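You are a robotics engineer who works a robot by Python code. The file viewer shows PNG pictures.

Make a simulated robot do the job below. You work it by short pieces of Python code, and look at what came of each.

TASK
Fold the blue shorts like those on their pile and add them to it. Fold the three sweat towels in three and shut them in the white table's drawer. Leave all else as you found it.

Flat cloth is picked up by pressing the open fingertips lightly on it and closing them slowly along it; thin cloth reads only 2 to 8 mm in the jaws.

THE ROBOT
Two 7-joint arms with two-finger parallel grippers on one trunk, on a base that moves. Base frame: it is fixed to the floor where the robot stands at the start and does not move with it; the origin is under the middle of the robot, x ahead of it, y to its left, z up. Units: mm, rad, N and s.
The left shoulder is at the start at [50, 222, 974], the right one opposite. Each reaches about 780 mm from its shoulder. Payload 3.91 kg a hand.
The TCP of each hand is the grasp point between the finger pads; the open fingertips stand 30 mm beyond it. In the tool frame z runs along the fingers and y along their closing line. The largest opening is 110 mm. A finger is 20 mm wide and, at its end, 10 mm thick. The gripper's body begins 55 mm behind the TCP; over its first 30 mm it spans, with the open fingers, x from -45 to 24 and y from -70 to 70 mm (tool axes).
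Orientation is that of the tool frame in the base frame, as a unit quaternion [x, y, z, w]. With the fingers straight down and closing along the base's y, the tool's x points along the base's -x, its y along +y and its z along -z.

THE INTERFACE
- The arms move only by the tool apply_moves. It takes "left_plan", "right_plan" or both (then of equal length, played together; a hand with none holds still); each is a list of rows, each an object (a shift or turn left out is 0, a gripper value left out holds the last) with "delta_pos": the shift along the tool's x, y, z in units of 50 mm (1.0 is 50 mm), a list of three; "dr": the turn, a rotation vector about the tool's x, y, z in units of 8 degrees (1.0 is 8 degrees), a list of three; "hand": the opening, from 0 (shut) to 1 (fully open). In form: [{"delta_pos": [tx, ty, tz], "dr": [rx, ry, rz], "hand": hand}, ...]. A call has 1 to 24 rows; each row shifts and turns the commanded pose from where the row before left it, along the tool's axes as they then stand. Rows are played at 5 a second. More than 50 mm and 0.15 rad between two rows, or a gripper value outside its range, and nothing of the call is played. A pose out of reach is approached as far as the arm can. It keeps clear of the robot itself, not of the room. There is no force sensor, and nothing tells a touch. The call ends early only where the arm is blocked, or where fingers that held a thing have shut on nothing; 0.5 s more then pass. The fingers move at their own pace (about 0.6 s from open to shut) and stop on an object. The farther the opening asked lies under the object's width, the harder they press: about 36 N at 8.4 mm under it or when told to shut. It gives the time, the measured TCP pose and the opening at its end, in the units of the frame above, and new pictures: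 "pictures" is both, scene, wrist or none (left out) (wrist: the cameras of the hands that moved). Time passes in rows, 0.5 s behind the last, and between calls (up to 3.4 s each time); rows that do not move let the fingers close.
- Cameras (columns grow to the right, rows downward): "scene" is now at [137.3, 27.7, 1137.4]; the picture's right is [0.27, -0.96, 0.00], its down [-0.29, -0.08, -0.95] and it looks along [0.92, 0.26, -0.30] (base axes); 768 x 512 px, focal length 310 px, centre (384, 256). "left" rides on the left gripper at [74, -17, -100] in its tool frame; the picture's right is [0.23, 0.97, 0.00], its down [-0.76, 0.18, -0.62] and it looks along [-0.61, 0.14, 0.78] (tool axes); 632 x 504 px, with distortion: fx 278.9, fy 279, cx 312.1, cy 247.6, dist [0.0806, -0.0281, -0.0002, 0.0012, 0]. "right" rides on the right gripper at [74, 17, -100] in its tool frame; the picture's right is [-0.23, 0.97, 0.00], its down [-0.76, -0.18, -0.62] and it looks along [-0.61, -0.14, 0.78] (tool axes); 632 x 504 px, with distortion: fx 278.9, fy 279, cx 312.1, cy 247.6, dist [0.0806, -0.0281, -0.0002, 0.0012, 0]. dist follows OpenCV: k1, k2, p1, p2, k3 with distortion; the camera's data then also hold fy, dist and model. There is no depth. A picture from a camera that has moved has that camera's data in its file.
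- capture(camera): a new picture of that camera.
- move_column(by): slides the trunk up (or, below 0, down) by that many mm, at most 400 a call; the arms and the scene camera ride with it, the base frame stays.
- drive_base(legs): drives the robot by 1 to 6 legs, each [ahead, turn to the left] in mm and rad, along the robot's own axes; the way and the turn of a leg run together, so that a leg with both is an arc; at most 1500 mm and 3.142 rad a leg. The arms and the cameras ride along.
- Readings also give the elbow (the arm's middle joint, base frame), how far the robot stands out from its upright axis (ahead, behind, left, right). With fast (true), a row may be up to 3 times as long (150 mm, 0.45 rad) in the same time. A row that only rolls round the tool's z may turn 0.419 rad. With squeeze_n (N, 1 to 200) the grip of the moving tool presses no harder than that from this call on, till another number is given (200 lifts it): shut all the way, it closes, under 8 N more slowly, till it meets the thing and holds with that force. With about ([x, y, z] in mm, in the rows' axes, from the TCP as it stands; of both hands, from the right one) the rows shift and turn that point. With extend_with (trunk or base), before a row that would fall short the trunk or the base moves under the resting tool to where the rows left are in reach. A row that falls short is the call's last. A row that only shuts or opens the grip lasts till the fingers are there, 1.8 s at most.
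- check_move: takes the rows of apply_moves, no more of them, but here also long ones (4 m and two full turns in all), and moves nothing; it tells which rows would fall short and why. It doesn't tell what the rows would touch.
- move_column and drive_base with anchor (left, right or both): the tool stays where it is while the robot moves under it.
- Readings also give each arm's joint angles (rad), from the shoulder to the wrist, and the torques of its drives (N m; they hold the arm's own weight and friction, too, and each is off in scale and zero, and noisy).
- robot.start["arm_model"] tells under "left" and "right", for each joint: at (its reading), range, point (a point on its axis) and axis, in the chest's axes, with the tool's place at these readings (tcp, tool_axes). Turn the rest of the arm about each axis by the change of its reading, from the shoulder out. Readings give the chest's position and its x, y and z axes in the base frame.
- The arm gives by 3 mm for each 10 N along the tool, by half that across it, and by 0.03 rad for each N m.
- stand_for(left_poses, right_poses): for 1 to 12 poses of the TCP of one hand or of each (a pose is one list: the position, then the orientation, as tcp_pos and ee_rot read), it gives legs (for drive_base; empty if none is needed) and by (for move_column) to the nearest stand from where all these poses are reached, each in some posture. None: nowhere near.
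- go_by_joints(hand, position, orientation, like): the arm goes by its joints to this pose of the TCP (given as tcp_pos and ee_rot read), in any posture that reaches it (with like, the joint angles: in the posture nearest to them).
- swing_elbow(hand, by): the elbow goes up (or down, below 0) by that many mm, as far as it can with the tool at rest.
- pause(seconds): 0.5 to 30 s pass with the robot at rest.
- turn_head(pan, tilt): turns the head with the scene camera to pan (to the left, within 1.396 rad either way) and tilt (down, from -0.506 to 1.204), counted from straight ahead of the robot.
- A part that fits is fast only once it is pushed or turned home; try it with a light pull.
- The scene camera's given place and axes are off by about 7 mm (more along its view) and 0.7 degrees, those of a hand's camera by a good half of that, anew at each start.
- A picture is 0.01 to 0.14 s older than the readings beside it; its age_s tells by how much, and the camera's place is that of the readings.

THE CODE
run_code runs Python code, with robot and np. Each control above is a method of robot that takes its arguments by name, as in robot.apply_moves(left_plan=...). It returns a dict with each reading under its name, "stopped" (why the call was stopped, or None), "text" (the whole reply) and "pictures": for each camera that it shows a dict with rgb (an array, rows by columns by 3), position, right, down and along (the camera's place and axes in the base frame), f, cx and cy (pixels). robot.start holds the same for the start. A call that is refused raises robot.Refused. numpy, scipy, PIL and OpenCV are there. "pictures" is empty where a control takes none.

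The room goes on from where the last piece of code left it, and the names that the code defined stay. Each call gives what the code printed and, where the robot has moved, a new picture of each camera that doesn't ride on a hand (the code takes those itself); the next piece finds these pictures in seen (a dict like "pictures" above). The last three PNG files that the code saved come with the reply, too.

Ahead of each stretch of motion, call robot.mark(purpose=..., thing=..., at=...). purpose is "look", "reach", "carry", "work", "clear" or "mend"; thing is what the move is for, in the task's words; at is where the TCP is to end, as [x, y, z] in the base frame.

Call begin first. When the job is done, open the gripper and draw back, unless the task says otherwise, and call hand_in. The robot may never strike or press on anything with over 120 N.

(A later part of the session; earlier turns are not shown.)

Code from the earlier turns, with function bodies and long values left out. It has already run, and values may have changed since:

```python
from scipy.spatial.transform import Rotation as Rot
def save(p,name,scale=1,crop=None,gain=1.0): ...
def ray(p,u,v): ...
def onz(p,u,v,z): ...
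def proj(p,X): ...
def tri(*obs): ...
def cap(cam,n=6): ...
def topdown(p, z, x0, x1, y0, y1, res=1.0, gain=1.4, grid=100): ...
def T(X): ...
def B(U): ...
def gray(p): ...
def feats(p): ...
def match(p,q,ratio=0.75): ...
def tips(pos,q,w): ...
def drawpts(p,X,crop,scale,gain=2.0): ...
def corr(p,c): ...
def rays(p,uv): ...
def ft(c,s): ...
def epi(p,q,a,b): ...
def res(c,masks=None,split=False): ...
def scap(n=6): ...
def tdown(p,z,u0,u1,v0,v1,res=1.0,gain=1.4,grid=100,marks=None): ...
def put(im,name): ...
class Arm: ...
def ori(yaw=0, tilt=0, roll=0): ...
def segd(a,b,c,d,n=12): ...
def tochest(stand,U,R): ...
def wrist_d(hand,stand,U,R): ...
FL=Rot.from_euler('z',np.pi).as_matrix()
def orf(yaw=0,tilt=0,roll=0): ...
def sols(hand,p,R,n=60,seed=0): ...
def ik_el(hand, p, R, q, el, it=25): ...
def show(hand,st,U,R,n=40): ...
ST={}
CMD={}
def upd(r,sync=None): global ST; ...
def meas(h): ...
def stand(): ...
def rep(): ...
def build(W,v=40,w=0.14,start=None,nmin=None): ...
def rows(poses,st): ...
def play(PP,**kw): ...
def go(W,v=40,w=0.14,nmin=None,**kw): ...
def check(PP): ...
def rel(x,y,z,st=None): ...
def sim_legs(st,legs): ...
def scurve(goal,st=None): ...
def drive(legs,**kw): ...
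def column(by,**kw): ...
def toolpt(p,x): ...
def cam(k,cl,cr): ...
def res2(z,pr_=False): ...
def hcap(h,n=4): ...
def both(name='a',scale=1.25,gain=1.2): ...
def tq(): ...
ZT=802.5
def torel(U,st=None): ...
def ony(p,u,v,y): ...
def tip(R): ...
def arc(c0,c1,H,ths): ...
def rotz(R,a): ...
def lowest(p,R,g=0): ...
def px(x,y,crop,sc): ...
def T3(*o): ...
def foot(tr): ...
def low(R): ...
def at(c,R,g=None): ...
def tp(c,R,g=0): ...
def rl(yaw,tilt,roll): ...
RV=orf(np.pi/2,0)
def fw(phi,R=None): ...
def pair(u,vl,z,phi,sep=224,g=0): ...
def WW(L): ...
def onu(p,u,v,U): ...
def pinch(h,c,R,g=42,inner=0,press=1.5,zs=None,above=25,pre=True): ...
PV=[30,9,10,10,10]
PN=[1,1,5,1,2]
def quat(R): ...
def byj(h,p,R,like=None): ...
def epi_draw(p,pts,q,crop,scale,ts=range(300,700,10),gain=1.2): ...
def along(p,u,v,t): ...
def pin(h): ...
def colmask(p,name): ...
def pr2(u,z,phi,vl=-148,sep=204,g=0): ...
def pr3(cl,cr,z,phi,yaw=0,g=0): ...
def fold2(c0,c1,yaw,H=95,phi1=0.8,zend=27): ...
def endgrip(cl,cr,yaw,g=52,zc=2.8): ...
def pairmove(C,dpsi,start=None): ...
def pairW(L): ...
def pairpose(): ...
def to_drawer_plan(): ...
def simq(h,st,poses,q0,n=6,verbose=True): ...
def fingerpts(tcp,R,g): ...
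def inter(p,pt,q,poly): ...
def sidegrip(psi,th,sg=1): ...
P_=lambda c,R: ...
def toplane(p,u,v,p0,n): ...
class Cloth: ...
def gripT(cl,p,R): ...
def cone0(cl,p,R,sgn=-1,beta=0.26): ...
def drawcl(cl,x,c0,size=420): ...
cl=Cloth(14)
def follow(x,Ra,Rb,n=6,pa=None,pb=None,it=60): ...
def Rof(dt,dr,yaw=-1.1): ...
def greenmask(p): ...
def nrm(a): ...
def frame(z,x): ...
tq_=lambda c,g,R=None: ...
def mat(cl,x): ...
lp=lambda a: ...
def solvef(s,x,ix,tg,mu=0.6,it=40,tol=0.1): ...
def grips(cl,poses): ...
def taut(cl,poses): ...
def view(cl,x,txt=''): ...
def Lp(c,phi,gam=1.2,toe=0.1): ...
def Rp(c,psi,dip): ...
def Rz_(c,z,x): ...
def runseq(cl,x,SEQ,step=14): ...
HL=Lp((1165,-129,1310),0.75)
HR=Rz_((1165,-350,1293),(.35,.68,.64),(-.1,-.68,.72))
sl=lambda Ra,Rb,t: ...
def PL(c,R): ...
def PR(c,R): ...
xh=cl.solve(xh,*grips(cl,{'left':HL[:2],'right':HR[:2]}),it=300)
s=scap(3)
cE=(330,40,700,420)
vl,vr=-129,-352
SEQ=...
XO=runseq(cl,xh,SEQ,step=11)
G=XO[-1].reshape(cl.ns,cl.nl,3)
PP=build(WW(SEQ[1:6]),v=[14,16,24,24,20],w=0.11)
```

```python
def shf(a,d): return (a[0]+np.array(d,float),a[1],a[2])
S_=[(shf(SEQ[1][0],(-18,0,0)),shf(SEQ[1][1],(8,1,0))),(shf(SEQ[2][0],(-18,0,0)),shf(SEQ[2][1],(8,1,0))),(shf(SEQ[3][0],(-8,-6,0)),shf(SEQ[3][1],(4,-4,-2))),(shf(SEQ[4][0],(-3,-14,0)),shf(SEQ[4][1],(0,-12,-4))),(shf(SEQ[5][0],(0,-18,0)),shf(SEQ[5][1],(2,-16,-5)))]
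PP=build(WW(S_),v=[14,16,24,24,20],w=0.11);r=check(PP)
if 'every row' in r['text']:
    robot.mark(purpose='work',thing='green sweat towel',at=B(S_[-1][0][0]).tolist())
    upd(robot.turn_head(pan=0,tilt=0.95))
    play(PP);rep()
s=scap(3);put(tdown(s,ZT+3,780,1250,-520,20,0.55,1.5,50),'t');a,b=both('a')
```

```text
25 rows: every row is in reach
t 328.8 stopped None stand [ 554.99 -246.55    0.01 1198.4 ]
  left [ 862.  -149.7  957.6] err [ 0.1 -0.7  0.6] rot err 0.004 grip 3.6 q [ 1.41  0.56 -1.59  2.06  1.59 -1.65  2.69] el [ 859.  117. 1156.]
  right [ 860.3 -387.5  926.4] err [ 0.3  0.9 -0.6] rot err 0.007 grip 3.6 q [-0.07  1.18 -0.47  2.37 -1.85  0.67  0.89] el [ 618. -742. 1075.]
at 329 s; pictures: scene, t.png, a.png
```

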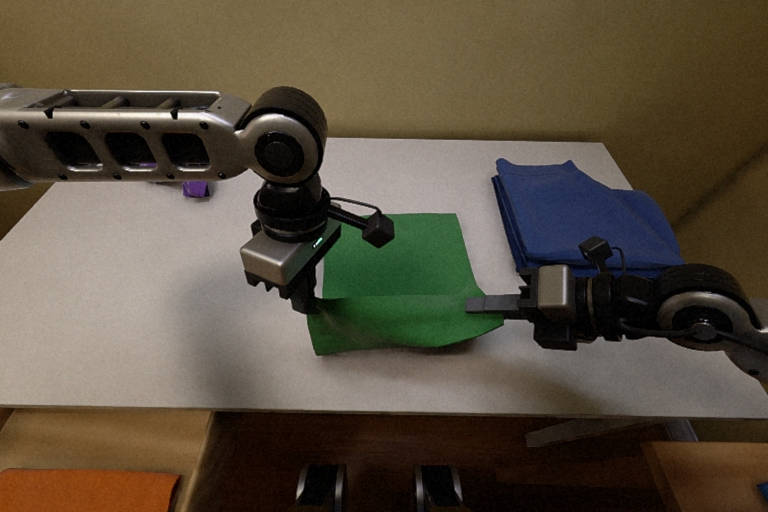

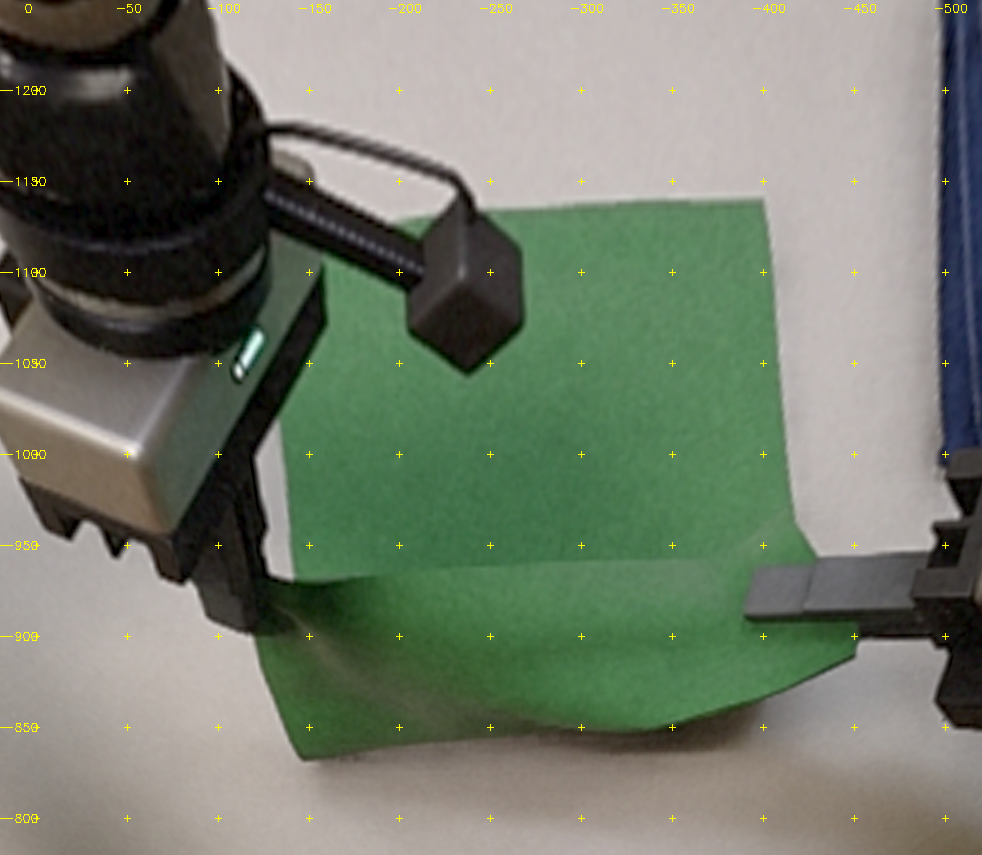

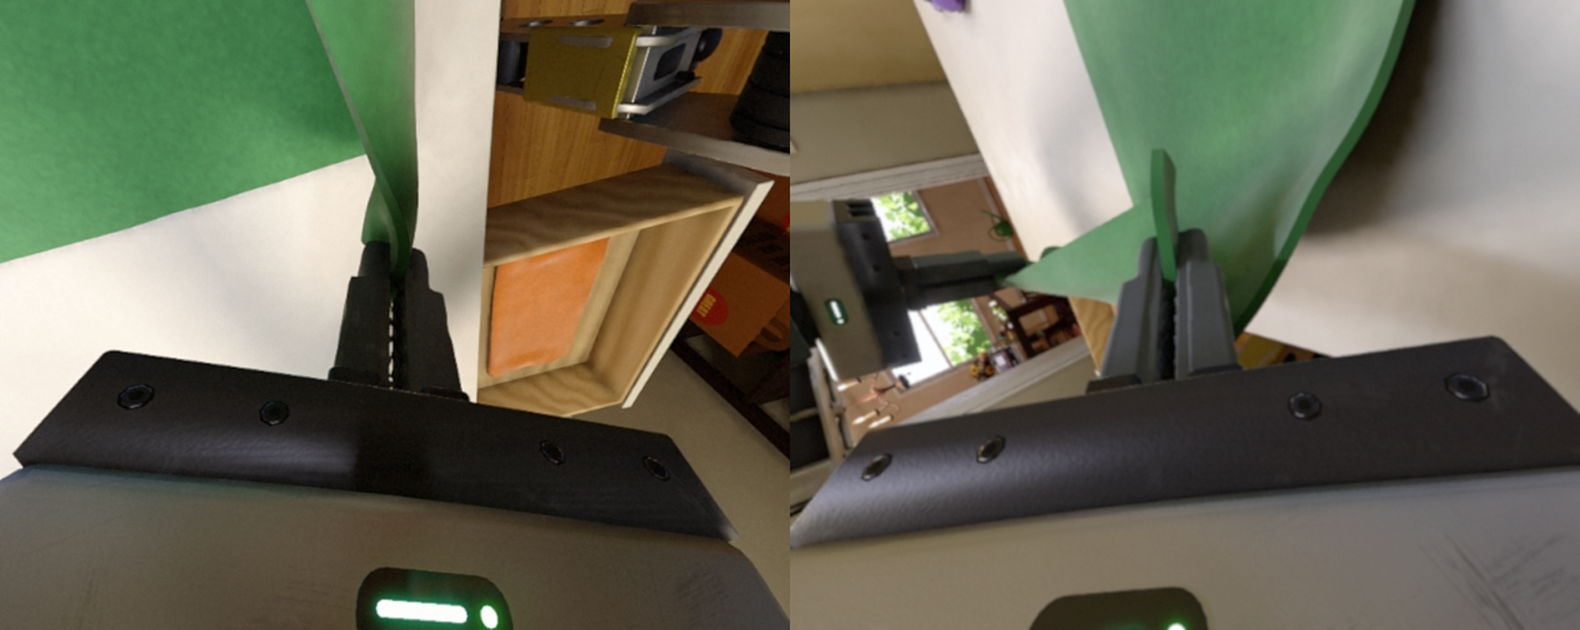

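```python
put(tdown(a,ZT+3,780,1250,-520,20,0.8,1.2,50),'t')
XO=runseq(cl,xh,[(HL,HR)]+S_,step=11);xa=XO[-1];G=xa.reshape(cl.ns,cl.nl,3);print('model far',G[0,-1].round(),G[-1,-1].round())
def yawp(a,c,yaw):
    Z=Rot.from_euler('z',yaw).as_matrix();c=np.array(c,float);return (c+Z@a[0],Z@a[1],a[2])
def F1(cL,cR,yaw):
    m=lambda c,d:(c[0]+d[0],c[1]+d[1],ZT+d[2])
    return [(yawp(Lp((0,0,0),-0.35),m(cL,(-48,-4,98)),yaw),yawp(Rz_((0,0,0),(.38,.6,-.68),(.8,-.55,0)),m(cR,(-42,-3,80)),yaw)),
            (yawp(Lp((0,0,0),-0.5),m(cL,(0,0,22)),yaw),yawp(Rz_((0,0,0),(.5,.55,-.66),(.7,-.7,0)),m(cR,(0,0,21)),yaw))]
FF=F1((946,-157),(936,-381),0.08)
print([round(float(taut(cl,{'left':p[:2],'right':q[:2]})),1) for p,q in FF],lowest(*FF[-1][0][:2]),lowest(*FF[-1][1][:2]))
XF=runseq(cl,xa,[S_[-1]]+FF,step=8);x=XF[-1];G=x.reshape(cl.ns,cl.nl,3);print('held',G[0,0].round(),G[-1,0].round(),G[0,-1].round(),G[-1,-1].round())
for k in range(12): x=solvef(cl,x,np.array([cl.I(6,21)]),x[[cl.I(6,21)]],it=8)
G=x.reshape(cl.ns,cl.nl,3);print('released',G[0,0].round(),G[-1,0].round(),G[0,:,0].min(),G[-1,:,0].min())
put(np.hstack([view(cl,XF[-1],'held'),view(cl,x,'released')]),'m')
r=check(build(WW(FF),v=16,w=0.11))
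```

```text
model far [1135. -129.  802.] [1154. -407.  802.]
[0.3, -0.8] (np.float64(810.1), np.float64(852.3), np.float64(906.5)) (np.float64(814.5), np.float64(825.7), np.float64(869.5))
held [ 950. -138.  820.] [ 964. -408.  812.] [1134. -129.  802.] [1155. -406.  802.]
released [ 968. -143.  802.] [ 959. -420.  802.] 834.5597031180959 864.317931339642
10 rows: every row is in reach
at 329 s; pictures: scene, t.png, m.png
```

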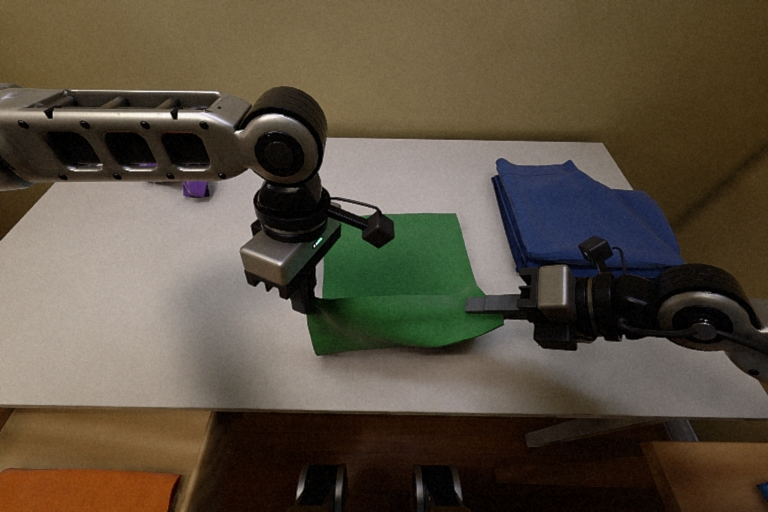

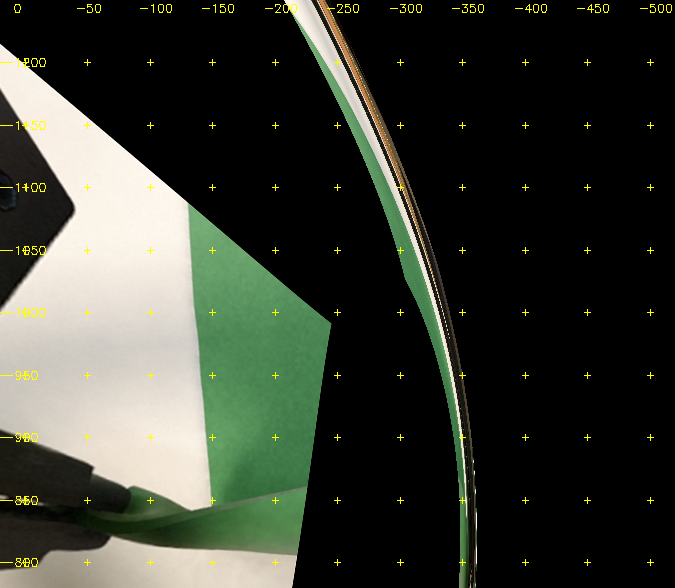

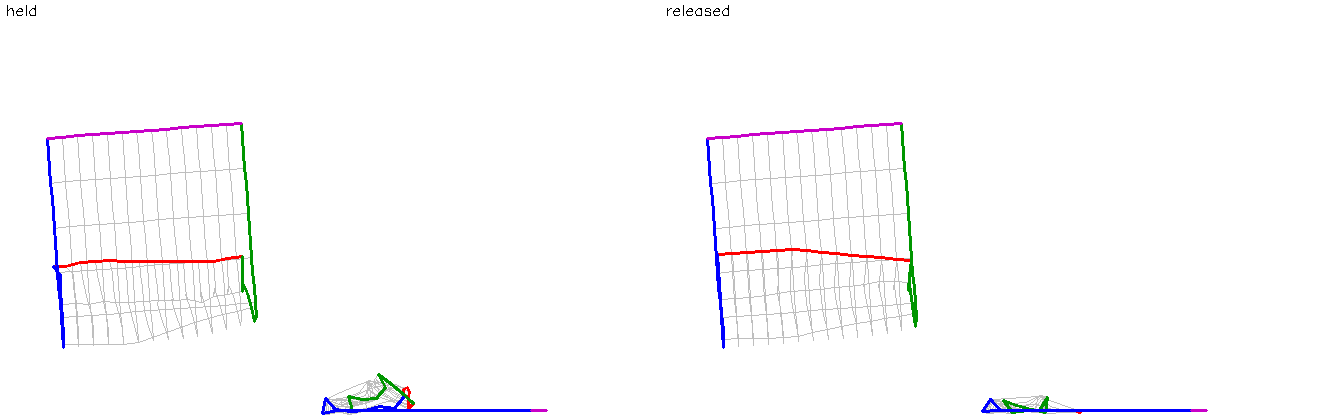

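```python
R0i=frame([.76,.65,0],[.65,-.76,0])
def Rid(th,pitch=0):
    R=Rot.from_euler('y',pitch).as_matrix()@Rot.from_euler('x',-th).as_matrix()@R0i;return (-28*R[:,2],R,0)
ims=[]
for th,pit in((0.9,0.2),(1.25,0.1)):
    m=lambda c,d:(c[0]+d[0],c[1]+d[1],ZT+d[2]);cL,cR=(943,-157),(940,-382)
    FF=[(yawp(Lp((0,0,0),-0.35),m(cL,(-46,-4,98)),0.08),yawp(Rid(th,0.28),m(cR,(-34,-2,84)),0.08)),(yawp(Lp((0,0,0),-0.5),m(cL,(0,0,22)),0.08),yawp(Rid(th,pit),m(cR,(0,0,24)),0.08))]
    print([round(float(taut(cl,{'left':p[:2],'right':q[:2]})),1) for p,q in FF],lowest(*FF[-1][1][:2]))
    simq('right',stand(),[f[1][:2] for f in FF],ST['right_joint angles'])
    XF=runseq(cl,xa,[S_[-1]]+FF,step=8);x=XF[-1];G=x.reshape(cl.ns,cl.nl,3);print('held',G[0,0].round(),G[-1,0].round())
    for k in range(12): x=solvef(cl,x,np.array([cl.I(6,21)]),x[[cl.I(6,21)]],it=8)
    G=x.reshape(cl.ns,cl.nl,3);print('released',G[0,0].round(),G[-1,0].round(),G[0,:,0].min(),G[-1,:,0].min())
    ims.append(np.hstack([view(cl,XF[-1],'held'),view(cl,x,'released')])[100:])
put(np.vstack(ims),'m')
```

```text
[3.4, 3.2] (np.float64(814.6), np.float64(817.4), np.float64(903.8))
  right [ 890. -397.  906.] q [-0.13  0.94 -0.47  2.44 -2.64  0.93  1.29] err 0.000 el [  43. -458. -183.] wd 240
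  right [ 923. -395.  845.] q [-0.12  0.83 -0.55  2.18 -2.74  0.71  1.18] err 0.000 el [  41. -434. -210.] wd 306
held [ 947. -138.  820.] [ 973. -405.  834.]
released [ 977. -146.  802.] [ 967. -423.  802.] 833.0004907633576 862.9059011747097
[8.1, 7.6] (np.float64(815.5), np.float64(832.4), np.float64(931.2))
  right [ 891. -391.  909.] q [ 0.15  0.86 -0.73  2.46 -2.78  1.33  1.21] err 0.012 el [  96. -439. -200.] wd 233
  right [ 921. -389.  846.] q [-0.4  -0.32  0.13  2.23 -2.81  1.14 -0.3 ] err 0.092 el [ -48. -153. -273.] wd 294
held [ 947. -138.  820.] [ 972. -397.  846.]
released [ 968. -147.  806.] [ 973. -425.  802.] 832.038292582097 871.0863120656593
at 329 s; pictures: m.png
```

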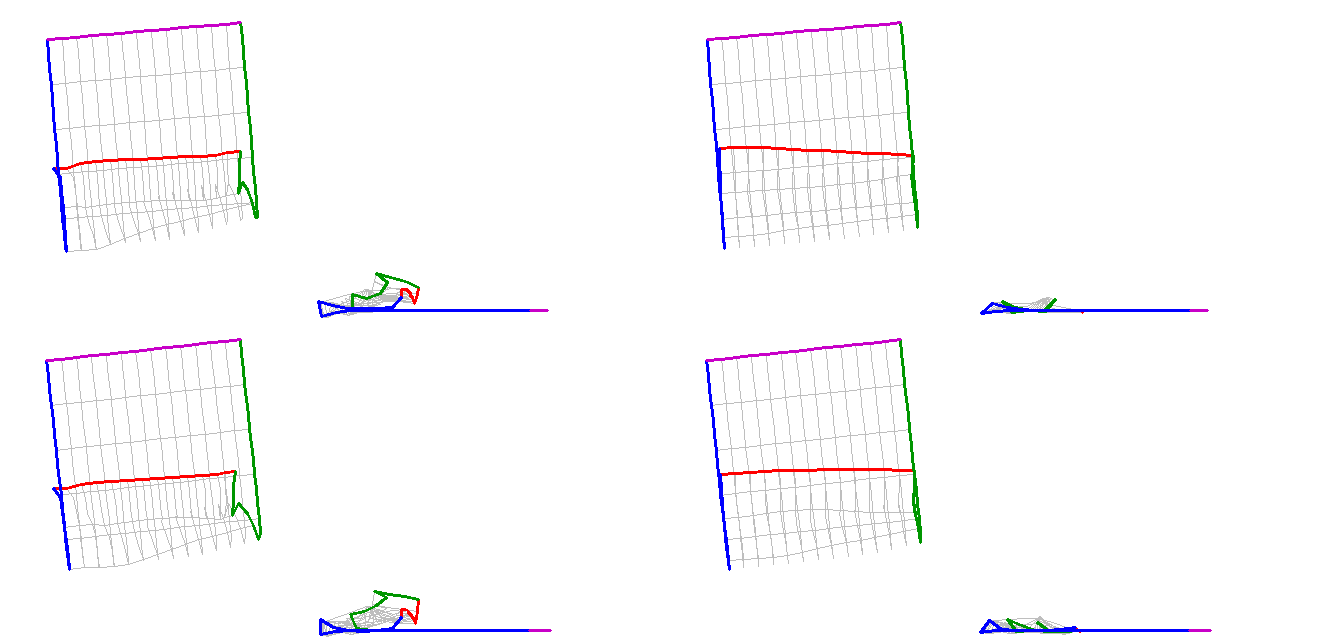

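```python
cL,cR=(943,-158),(940,-380)
FF=[(yawp(Lp((0,0,0),-0.35),m(cL,(-44,-3,98)),0.08),yawp(Rid(0.7,0.42),m(cR,(-32,-1,84)),0.08)),(yawp(Lp((0,0,0),-0.5),m(cL,(0,0,22)),0.08),yawp(Rid(0.8,0.25),m(cR,(0,0,24)),0.08))]
print([round(float(taut(cl,{'left':p[:2],'right':q[:2]})),1) for p,q in FF],lowest(*FF[-1][1][:2]))
simq('right',stand(),[f[1][:2] for f in FF],ST['right_joint angles'])
PP=build(WW(FF),v=15,w=0.11);r=check(PP)
if 'every row' in r['text']:
    robot.mark(purpose='work',thing='green sweat towel',at=B(FF[-1][0][0]).tolist())
    play(PP);rep()
s=scap(3);put(tdown(s,ZT+6,780,1250,-520,20,0.55,1.5,50),'t');a,b=both('a')
```

```text
[-1.7, -0.9] (np.float64(814.8), np.float64(815.8), np.float64(895.2))
  right [ 895. -396.  906.] q [-0.11  0.98 -0.43  2.38 -2.39  0.86  1.36] err 0.000 el [  50. -464. -174.] wd 256
  right [ 924. -394.  844.] q [-0.12  0.84 -0.54  2.16 -2.62  0.66  1.19] err 0.000 el [  43. -437. -206.] wd 312
10 rows: every row is in reach
t 331.7 stopped None stand [ 554.99 -246.55    0.01 1198.7 ]
  left [ 953.1 -160.1  843. ] err [ 0.4 -0.8  1. ] rot err 0.003 grip 3.6 q [ 1.2   0.29 -1.63  1.21  1.66 -1.65  2.18] el [ 871.   43. 1093.]
  right [ 923.9 -392.8  843.8] err [ 0.2  1.3 -0.6] rot err 0.004 grip 3.6 q [-0.11  0.83 -0.55  2.15 -2.63  0.67  1.19] el [ 601. -683.  990.]
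at 332 s; pictures: scene, t.png, a.png
```

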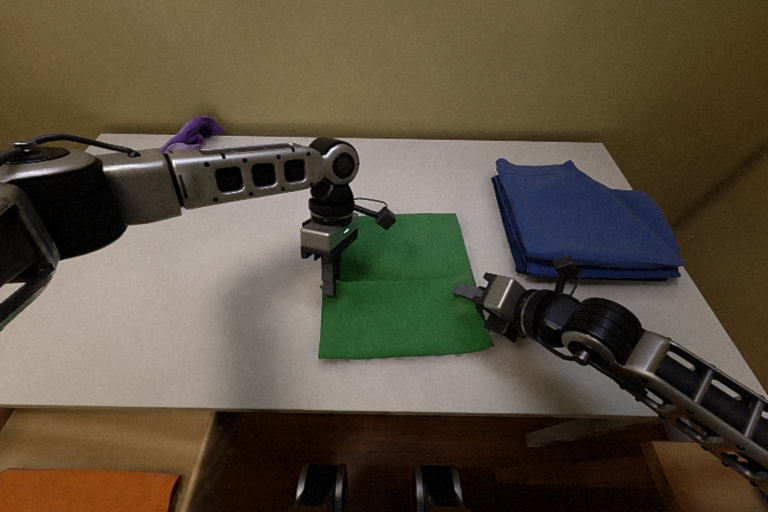

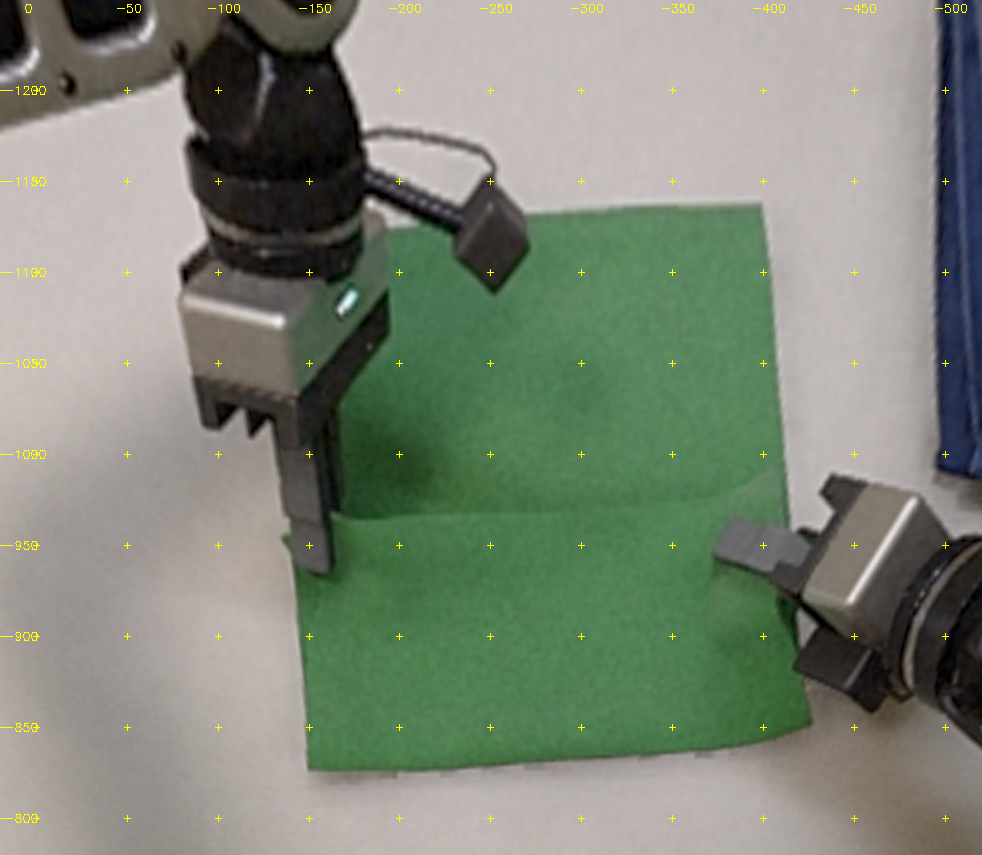

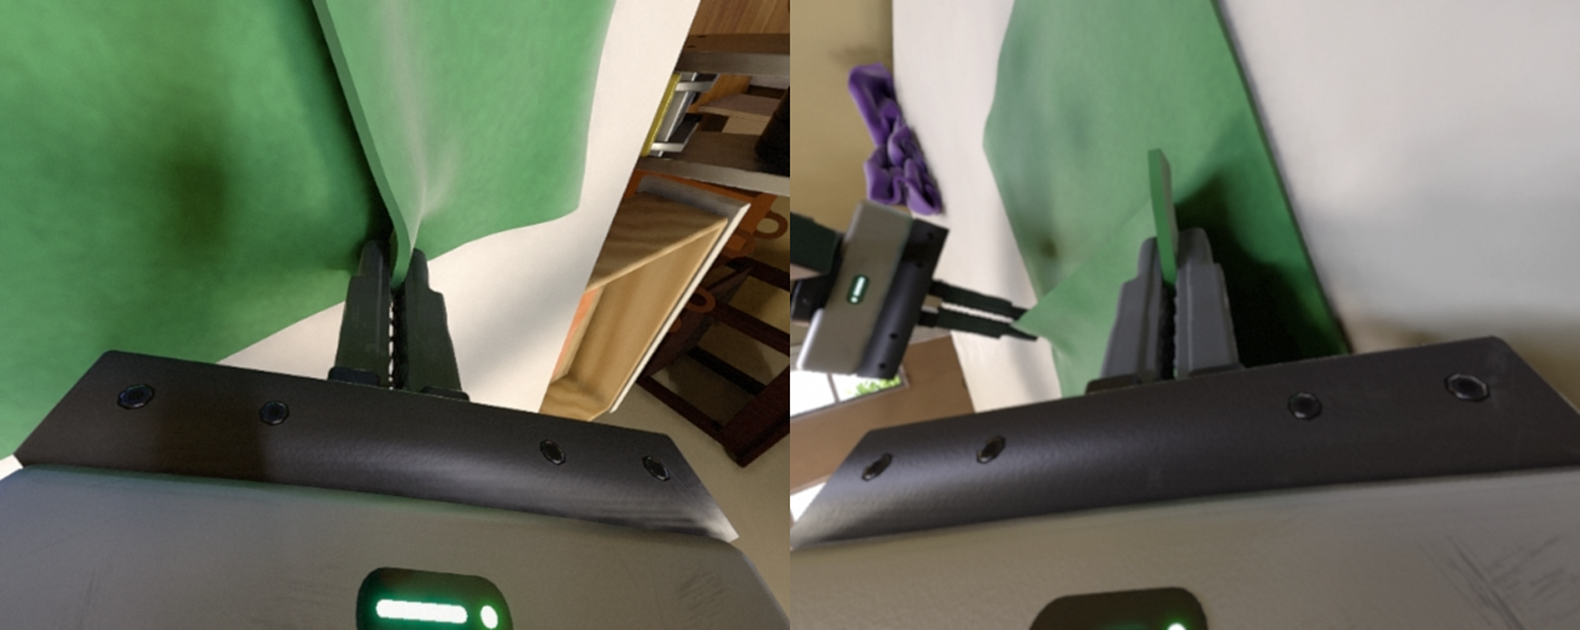

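```python
yaw=0.08;Zy=Rot.from_euler('z',yaw).as_matrix()
c0={'left':(1108,-139),'right':(1125,-384)};c1={'left':(866,-160),'right':(884,-405)}
def fold2b(c0,c1,yaw,flip,H=95,phi1=0.8,zend=27):
    W=fold2(c0,c1,yaw,H,phi1,zend)
    return {h:[(p,R@FL if flip[h] else R,g) for p,R,g in W[h]] for h in W}
for fl in(True,False):
    print('camera on -v' if fl else 'camera on +v');W=fold2b(c0,c1,yaw,{'left':fl,'right':fl})
    for h in W:
        R=Zy@RV@(FL if fl else np.eye(3));mid=sl(CMD[h][1],R,0.5)
        simq(h,stand(),[(CMD[h][0]+[50,0,70],mid),(np.array([*c0[h],ZT+30]),R)]+[w[:2] for w in W[h][1::2]],ST[h+'_joint angles'],n=8)
```

```text
camera on -v
  left [1003. -159.  912.] q [ 1.35  0.38 -1.57  1.37  1.59 -1.59  2.44] err 0.001 el [327. 313. -63.] wd 479
  left [1108. -139.  832.] q [ 1.25  0.21 -1.62  0.88  1.4  -1.29  2.34] err 0.000 el [330. 266. -93.] wd 547
  left [1042. -145.  921.] q [ 1.4   0.5  -1.64  1.64  1.22 -1.36  2.83] err 0.001 el [316. 348. -47.] wd 429
  left [ 893. -158.  921.] q [ 0.61  0.51 -1.23  2.36  0.17 -1.91  2.95] err 0.000 el [ 210.  350. -217.] wd 261
  left [ 846. -162.  849.] q [ 0.22  0.53 -1.35  2.27 -0.47 -1.68  2.95] err 0.000 el [ 113.  355. -259.] wd 284
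  right [ 974. -394.  914.] q [ 0.32  0.5  -0.5   2.15 -2.62  1.67  1.7 ] err 0.000 el [ 151. -356. -247.] wd 315
  right [1125. -384.  832.] q [ 0.9   0.05 -0.53  0.81 -2.7   1.62  1.83] err 0.001 el [ 294. -229. -172.] wd 554
  right [1059. -390.  921.] q [ 0.66  0.23 -0.48  1.63 -2.71  1.92  2.02] err 0.000 el [ 243. -280. -220.] wd 432
  right [ 911. -403.  921.] q [ 0.5   0.85 -1.01  2.44 -2.81  1.59  2.72] err 0.001 el [ 159. -435. -179.] wd 239
  right [ 864. -407.  849.] q [ 0.8   1.02 -1.47  2.41 -2.81  1.33  2.95] err 0.288 el [ 176. -465. -120.] wd 248
camera on +v
  left [1003. -159.  912.] q [ 1.39  0.26 -1.66  1.32  1.51 -1.71  0.92] err 0.000 el [338. 279. -54.] wd 488
  left [1108. -139.  832.] q [ 1.27  0.21 -1.66  0.88  1.44 -1.27 -0.79] err 0.000 el [332. 266. -88.] wd 547
  left [1042. -145.  921.] q [ 1.44  0.5  -1.7   1.64  1.25 -1.33 -0.3 ] err 0.001 el [318. 347. -37.] wd 429
  left [ 893. -158.  921.] q [ 1.36  0.51 -1.91  2.36  0.58 -1.66  0.45] err 0.000 el [312. 350. -63.] wd 261
  left [ 846. -162.  849.] q [ 1.13  0.34 -2.21  2.27  0.11 -1.85  0.68] err 0.000 el [ 303.  306. -133.] wd 284
  right [ 974. -394.  914.] q [ 0.71  0.89 -0.91  1.97 -1.88  1.23  0.16] err 0.000 el [ 189. -444. -143.] wd 358
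  right [1125. -384.  832.] q [ 1.13  0.23 -1.27  0.81 -2.02  1.41 -1.1 ] err 0.000 el [ 318. -273. -121.] wd 554
  right [1059. -390.  921.] q [ 1.11  0.59 -1.23  1.63 -2.1   1.53 -0.69] err 0.001 el [ 284. -373. -108.] wd 432
  right [ 911. -403.  921.] q [ 0.84  0.94 -1.38  2.44 -2.74  1.51 -0.2 ] err 0.000 el [ 196. -450. -126.] wd 239
  right [ 864. -407.  849.] q [ 1.57  0.3  -2.52  2.38 -2.81  1.57  0.87] err 0.177 el [ 338. -299.  -17.] wd 256
at 332 s; pictures: none, as the robot has not moved
```

```python
pl,Rl,_=CMD['left'];pr_,Rr,_=CMD['right'];RF=Zy@RV
Rr1=sl(Rr,RF,0.12);Rl1=Rl
W={'left':[(pl+[0,0,1]+3*Rl[:,1],Rl,8),(pl+[6,2,4]+6*Rl[:,1],Rl,22),(pl+[30,5,14],Rl,26),(pl+[65,8,50],sl(Rl,RF,0.2),30),(np.array([*c0['left'],ZT+30+32]),RF,32)],
   'right':[(pr_+[0,-2,4]-5*Rr[:,1],Rr,14),(pr_+[0,-14,10]-6*Rr[:,1],Rr,26),(pr_+[4,-42,26],Rr1,30),(pr_+[50,-45,70],sl(Rr,RF,0.3),32),(np.array([*c0['right'],ZT+30+32]),RF,32)]}
PP=build(W,v=[8,8,14,22,26],w=0.135,nmin=[2,2,1,1,1]);print(min(lowest(p,R,g)[0] for p,R,g in PP['right'][:8]),min(lowest(p,R,g)[1] for p,R,g in PP['right']),min(lowest(p,R,g)[0] for p,R,g in PP['left'][:8]))
print([np.round(w[0]) for w in PP['right'][5:16:2]])
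r=check(PP)
```

```text
816.2 819.6 810.1
[array([ 927., -433.,  867.]), array([ 939., -438.,  888.]), array([ 967., -439.,  912.]), array([ 988., -439.,  914.]), array([1008., -437.,  914.]), array([1028., -433.,  913.])]
27 rows: every row is in reach
at 332 s; pictures: scene
```

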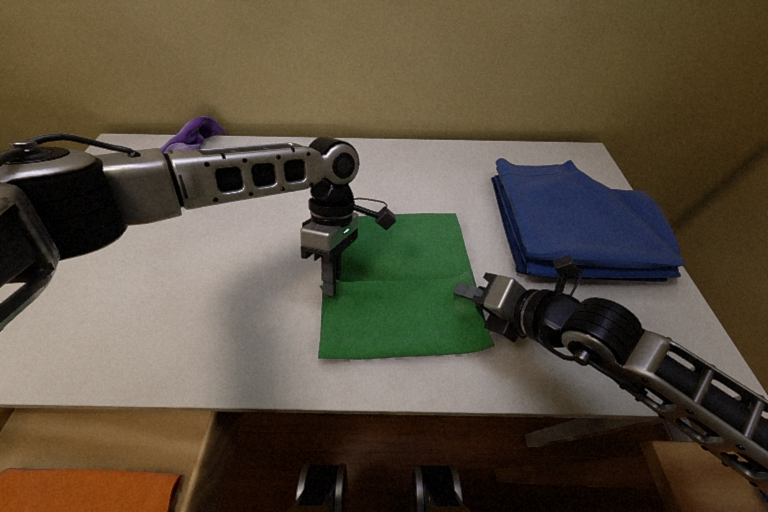

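```python
upd(robot.capture(camera='scene')) if False else None
rep()
assert np.linalg.norm(CMD['left'][0]-pl)<1 and np.linalg.norm(CMD['right'][0]-pr_)<1
robot.mark(purpose='reach',thing='green sweat towel',at=B(W['left'][-1][0]).tolist())
play(PP);rep()
s=scap(3);put(tdown(s,ZT+4,780,1250,-520,20,0.55,1.5,50),'t');a,b=both('a')
put(np.hstack([tdown(a,ZT+3,1020,1200,-260,-60,0.35,1.2,20),tdown(b,ZT+3,1020,1200,-470,-270,0.35,1.2,20)]),'m')
```

```text
t 331.7 stopped None stand [ 554.99 -246.55    0.01 1198.7 ]
  left [ 953.1 -160.1  843. ] err [ 0.4 -0.8  1. ] rot err 0.003 grip 3.6 q [ 1.2   0.29 -1.63  1.21  1.66 -1.65  2.18] el [ 871.   43. 1093.]
  right [ 923.9 -392.8  843.8] err [ 0.2  1.3 -0.6] rot err 0.004 grip 3.6 q [-0.11  0.83 -0.55  2.15 -2.63  0.67  1.19] el [ 601. -683.  990.]
t 338.3 stopped None stand [ 555.   -246.65    0.01 1198.9 ]
  left [1109.1 -139.3  864.5] err [ 1.1 -0.3  0. ] rot err 0.002 grip 31.2 q [ 1.33  0.24 -1.64  0.94  1.45 -1.33 -0.78] el [ 885.   29. 1126.]
  right [1125.3 -382.6  864.7] err [0.3 1.4 0.2] rot err 0.004 grip 32.7 q [ 1.16  0.26 -1.23  0.89 -2.02  1.49 -1.07] el [ 876. -527. 1087.]
at 338 s; pictures: scene, t.png, a.png, m.png
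```

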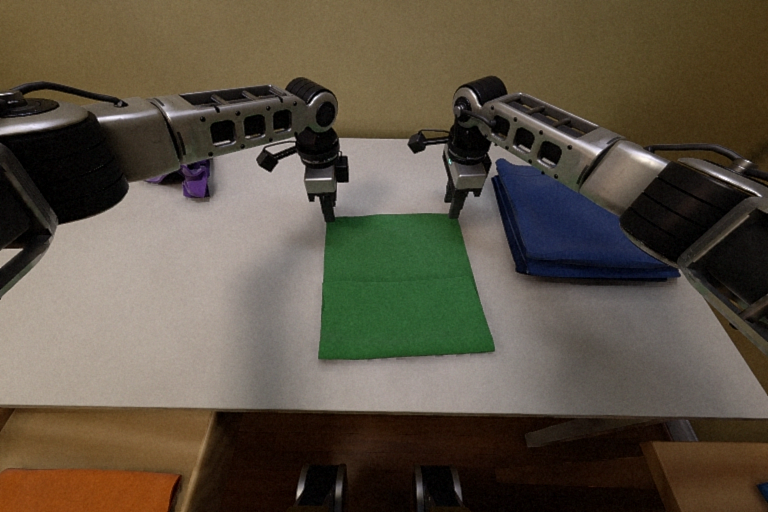

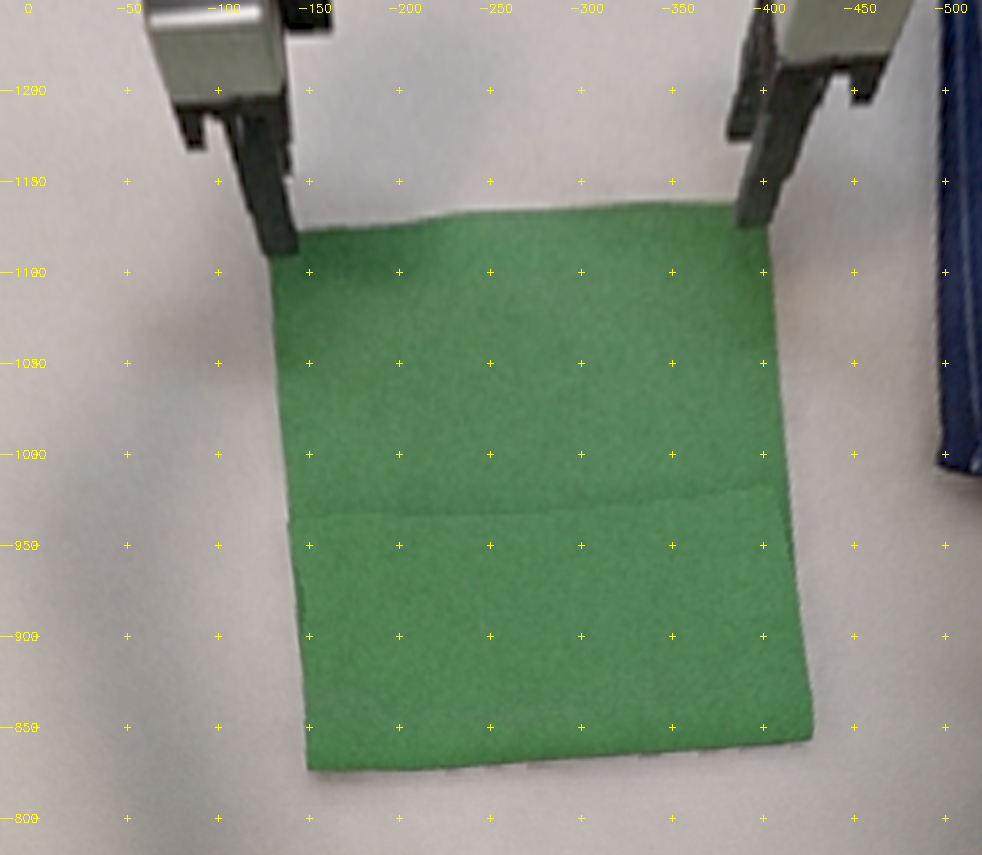

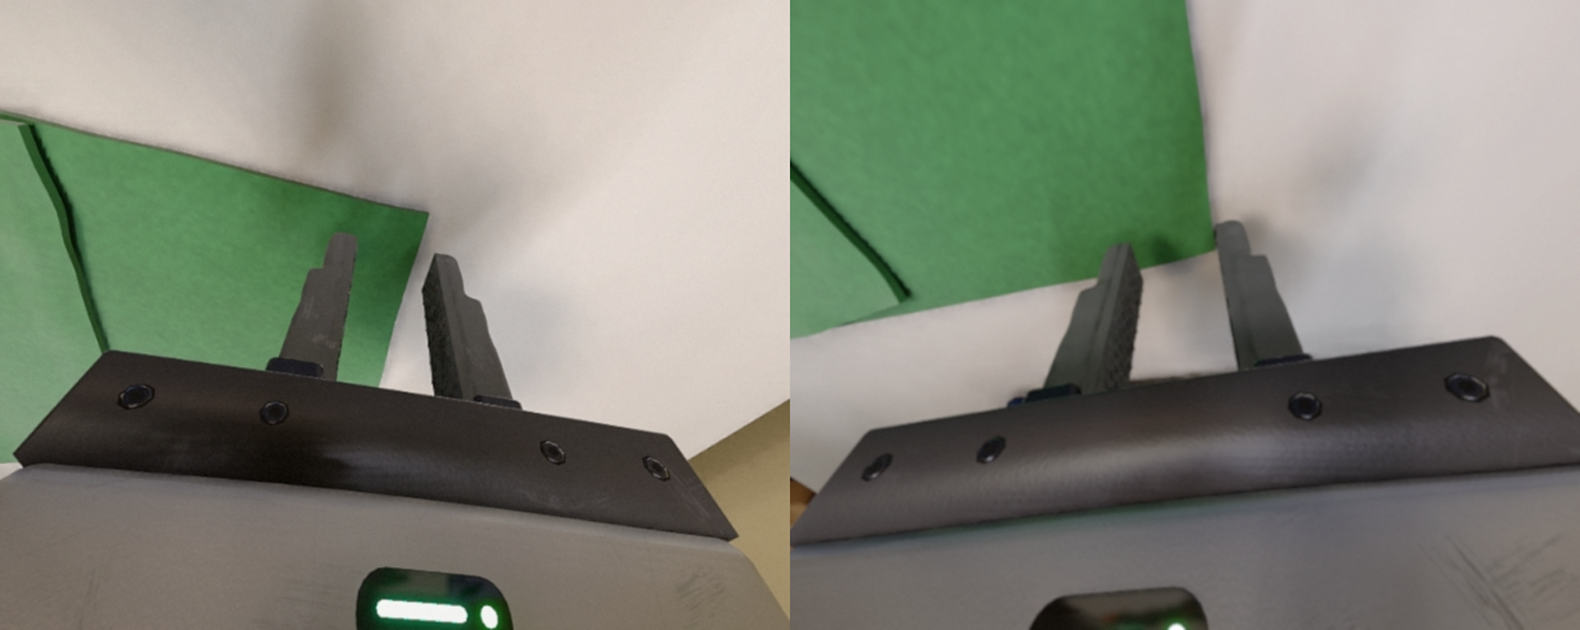

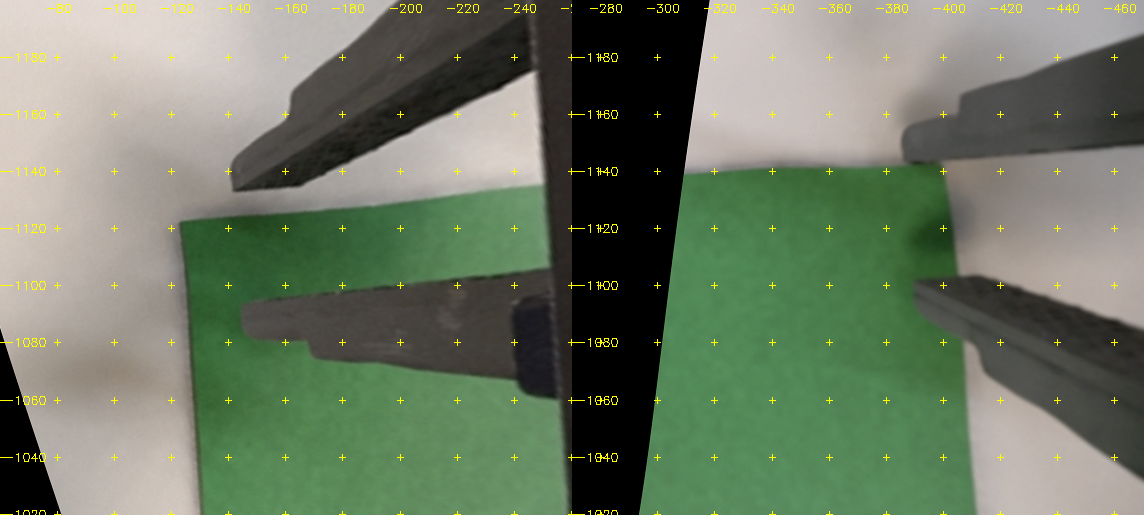

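```python
cp={'left':(1110.5,-142),'right':(1128.5,-384)}
W={h:pinch(h,cp[h],RF,32,inner=-1,above=14) for h in cp}
PP=build(W,v=PV,nmin=PN);r=check(PP)
if 'every row' in r['text']:
    robot.mark(purpose='reach',thing='green sweat towel',at=B(W['left'][-1][0]).tolist())
    play(PP);rep()
a,b=both('a')
c0={h:tuple(pin(h)[:2]) for h in cp};c1={'left':(865,-164),'right':(880,-406)}
W=fold2(c0,c1,0.07);PP=build(W,v=22,w=0.11);r=check(PP)
```

```text
11 rows: every row is in reach
t 341.3 stopped None stand [ 555.   -246.65    0.01 1198.1 ]
  left [1100.7 -144.3  834.1] err [ 2.1 -1.3  1.6] rot err 0.002 grip 4.2 q [ 1.28  0.22 -1.68  0.92  1.45 -1.26 -0.77] el [ 883.   23. 1113.]
  right [1117.8 -383.2  834.3] err [1.1 1.7 1.8] rot err 0.008 grip 4.5 q [ 1.11  0.26 -1.25  0.88 -2.04  1.42 -1.06] el [ 871. -525. 1073.]
17 rows: right hand would fall short: row 14, 15, 16, 17 (row 14: joint 4, 5 at its end (1 is at the shoulder); short by 8.0 mm and 0.017 rad; another posture of the arm reaches the last pose; with extend_with the robot looks for a place from which the rows are in reach)
at 341 s; pictures: scene, a.png
```

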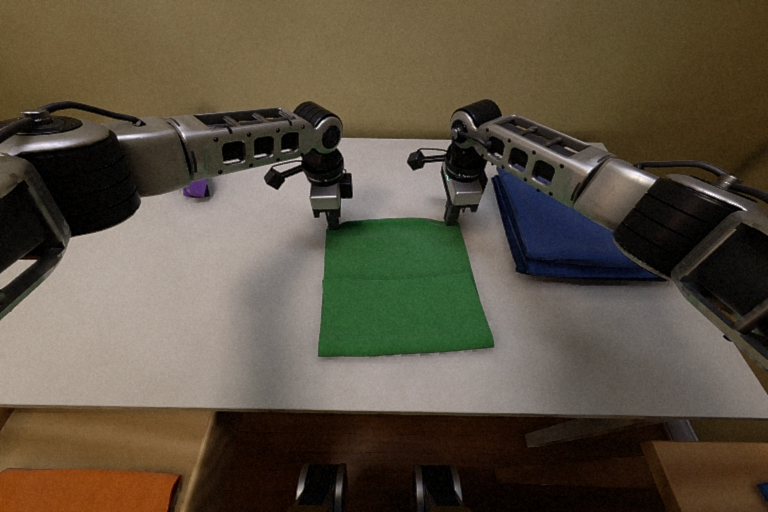

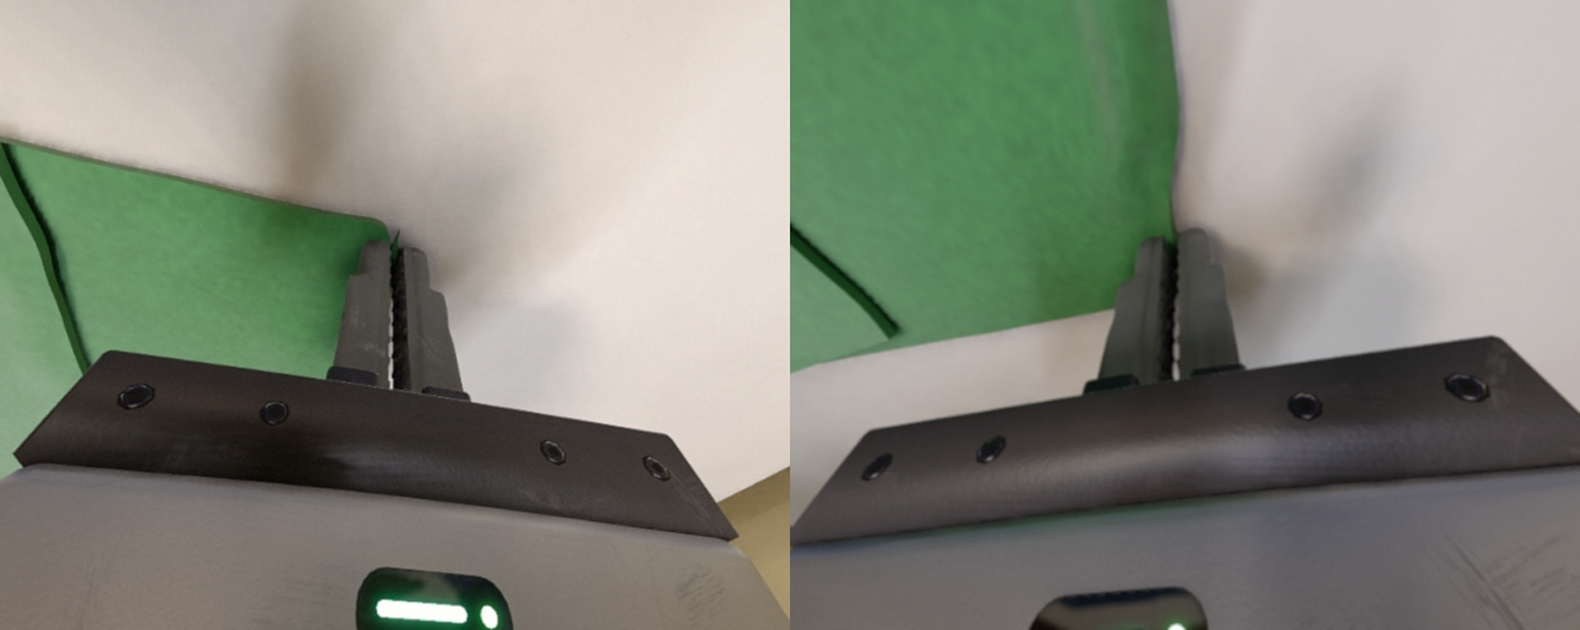

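```python
def fold2c(c0,c1,yaw,phis,rolls,H=92,zend=26):
    Z=Rot.from_euler('z',yaw).as_matrix();W={}
    for h in c0:
        P=arc([*c0[h],ZT+3],[*c1[h],ZT+zend],H,np.radians([25,60,95,130,160,180]))
        W[h]=[tp(p,Z@Rot.from_euler('y',-phis[h]*f).as_matrix()@Rot.from_euler('x',rolls[h]*f).as_matrix()@RV) for p,f in zip(P,[0.05,0.22,0.45,0.7,0.92,1])]
    return W
s=scap(3);put(tdown(s,ZT+6,780,1250,-520,20,0.55,1.5,50),'t')
c1={'left':(866,-164),'right':(882,-406)}
for ph,ro in((0.75,0.15),(0.65,0.15),(0.7,0.3),(0.6,0.0)):
    W=fold2c(c0,c1,0.07,{'left':0.75,'right':ph},{'left':0,'right':ro});print(ph,ro,W['right'][-1][1][:,2].round(2),lowest(*W['right'][-1]));r=check(build(W,v=22,w=0.11))
```

```text
0.75 0.15 [ 0.66  0.2  -0.72] (np.float64(819.1), np.float64(835.9), np.float64(892.6))
16 rows: right hand would fall short: row 14, 15, 16 (row 14: joint 4, 5 at its end (1 is at the shoulder); short by 15.0 mm and 0.052 rad; another posture of the arm reaches the last pose; with extend_with the robot looks for a place from which the rows are in reach)
0.65 0.15 [ 0.59  0.19 -0.79] (np.float64(819.7), np.float64(846.1), np.float64(903.7))
16 rows: right hand would fall short: row 15, 16 (row 15: joint 5 at its end (1 is at the shoulder); short by 16.0 mm and 0.035 rad; another posture of the arm reaches the last pose; with extend_with the robot looks for a place from which the rows are in reach)
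0.7 0.3 [ 0.59  0.34 -0.73] (np.float64(818.3), np.float64(833.9), np.float64(901.4))
16 rows: every row is in reach
0.6 0.0 [ 0.56  0.04 -0.83] (np.float64(821.2), np.float64(857.5), np.float64(903.3))
16 rows: right hand would fall short: row 15, 16 (row 15: joint 5 at its end (1 is at the shoulder); short by 6.0 mm and 0.017 rad; another posture of the arm reaches the last pose; with extend_with the robot looks for a place from which the rows are in reach)
at 341 s; pictures: scene, t.png
```

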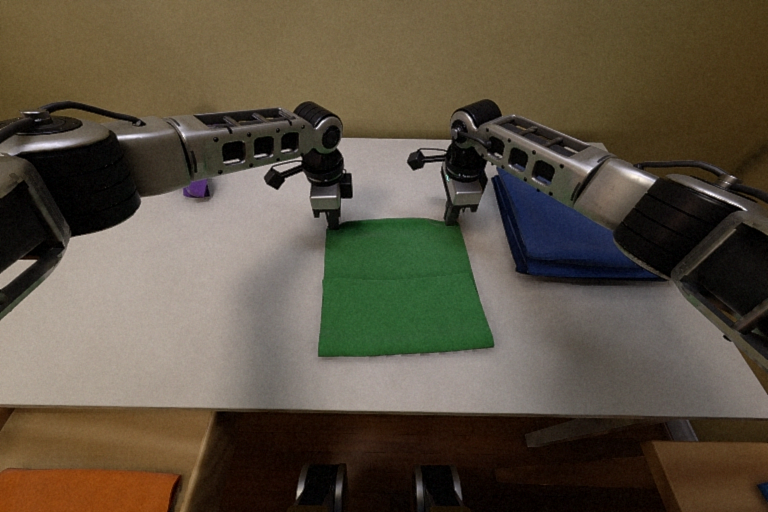

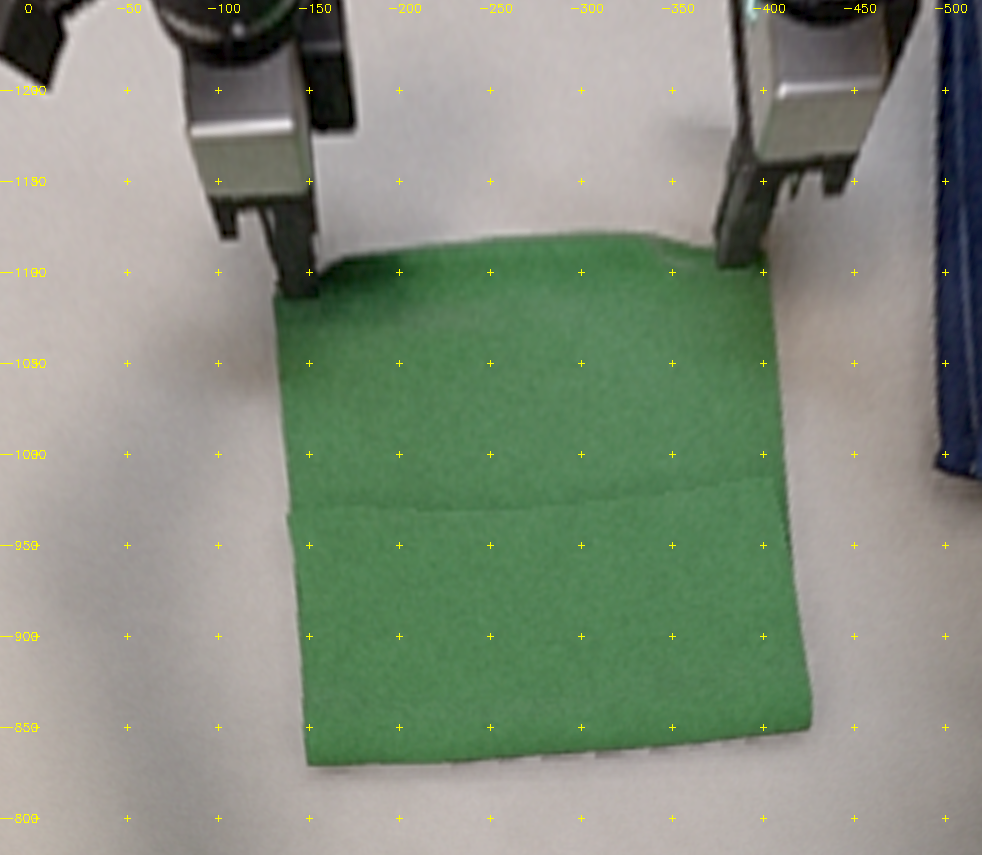

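```python
c1={'left':(867,-164),'right':(886,-405)}
W=fold2c(c0,c1,0.07,{'left':0.75,'right':0.7},{'left':0,'right':0.3});PP=build(W,v=22,w=0.11);r=check(PP)
if 'every row' in r['text']:
    robot.mark(purpose='work',thing='green sweat towel',at=B(W['left'][-1][0]).tolist())
    play(PP);rep()
s=scap(3);put(tdown(s,ZT+10,780,1100,-520,-40,0.45,1.5,50),'t');a,b=both('a')
```

```text
16 rows: every row is in reach
t 345.3 stopped None stand [ 554.99 -246.55    0.01 1198.8 ]
  left [ 848.5 -166.7  849.4] err [ 0.5 -1.3  0.4] rot err 0.005 grip 3.3 q [ 1.17  0.34 -2.2   2.27  0.18 -1.78  0.67] el [ 859.   61. 1076.]
  right [ 869.7 -413.7  848.3] err [ 0.3  0.7 -0.7] rot err 0.004 grip 3.9 q [-0.42  0.68 -0.33  2.36 -2.85  0.93 -1.03] el [ 529. -655.  977.]
at 346 s; pictures: scene, t.png, a.png
```

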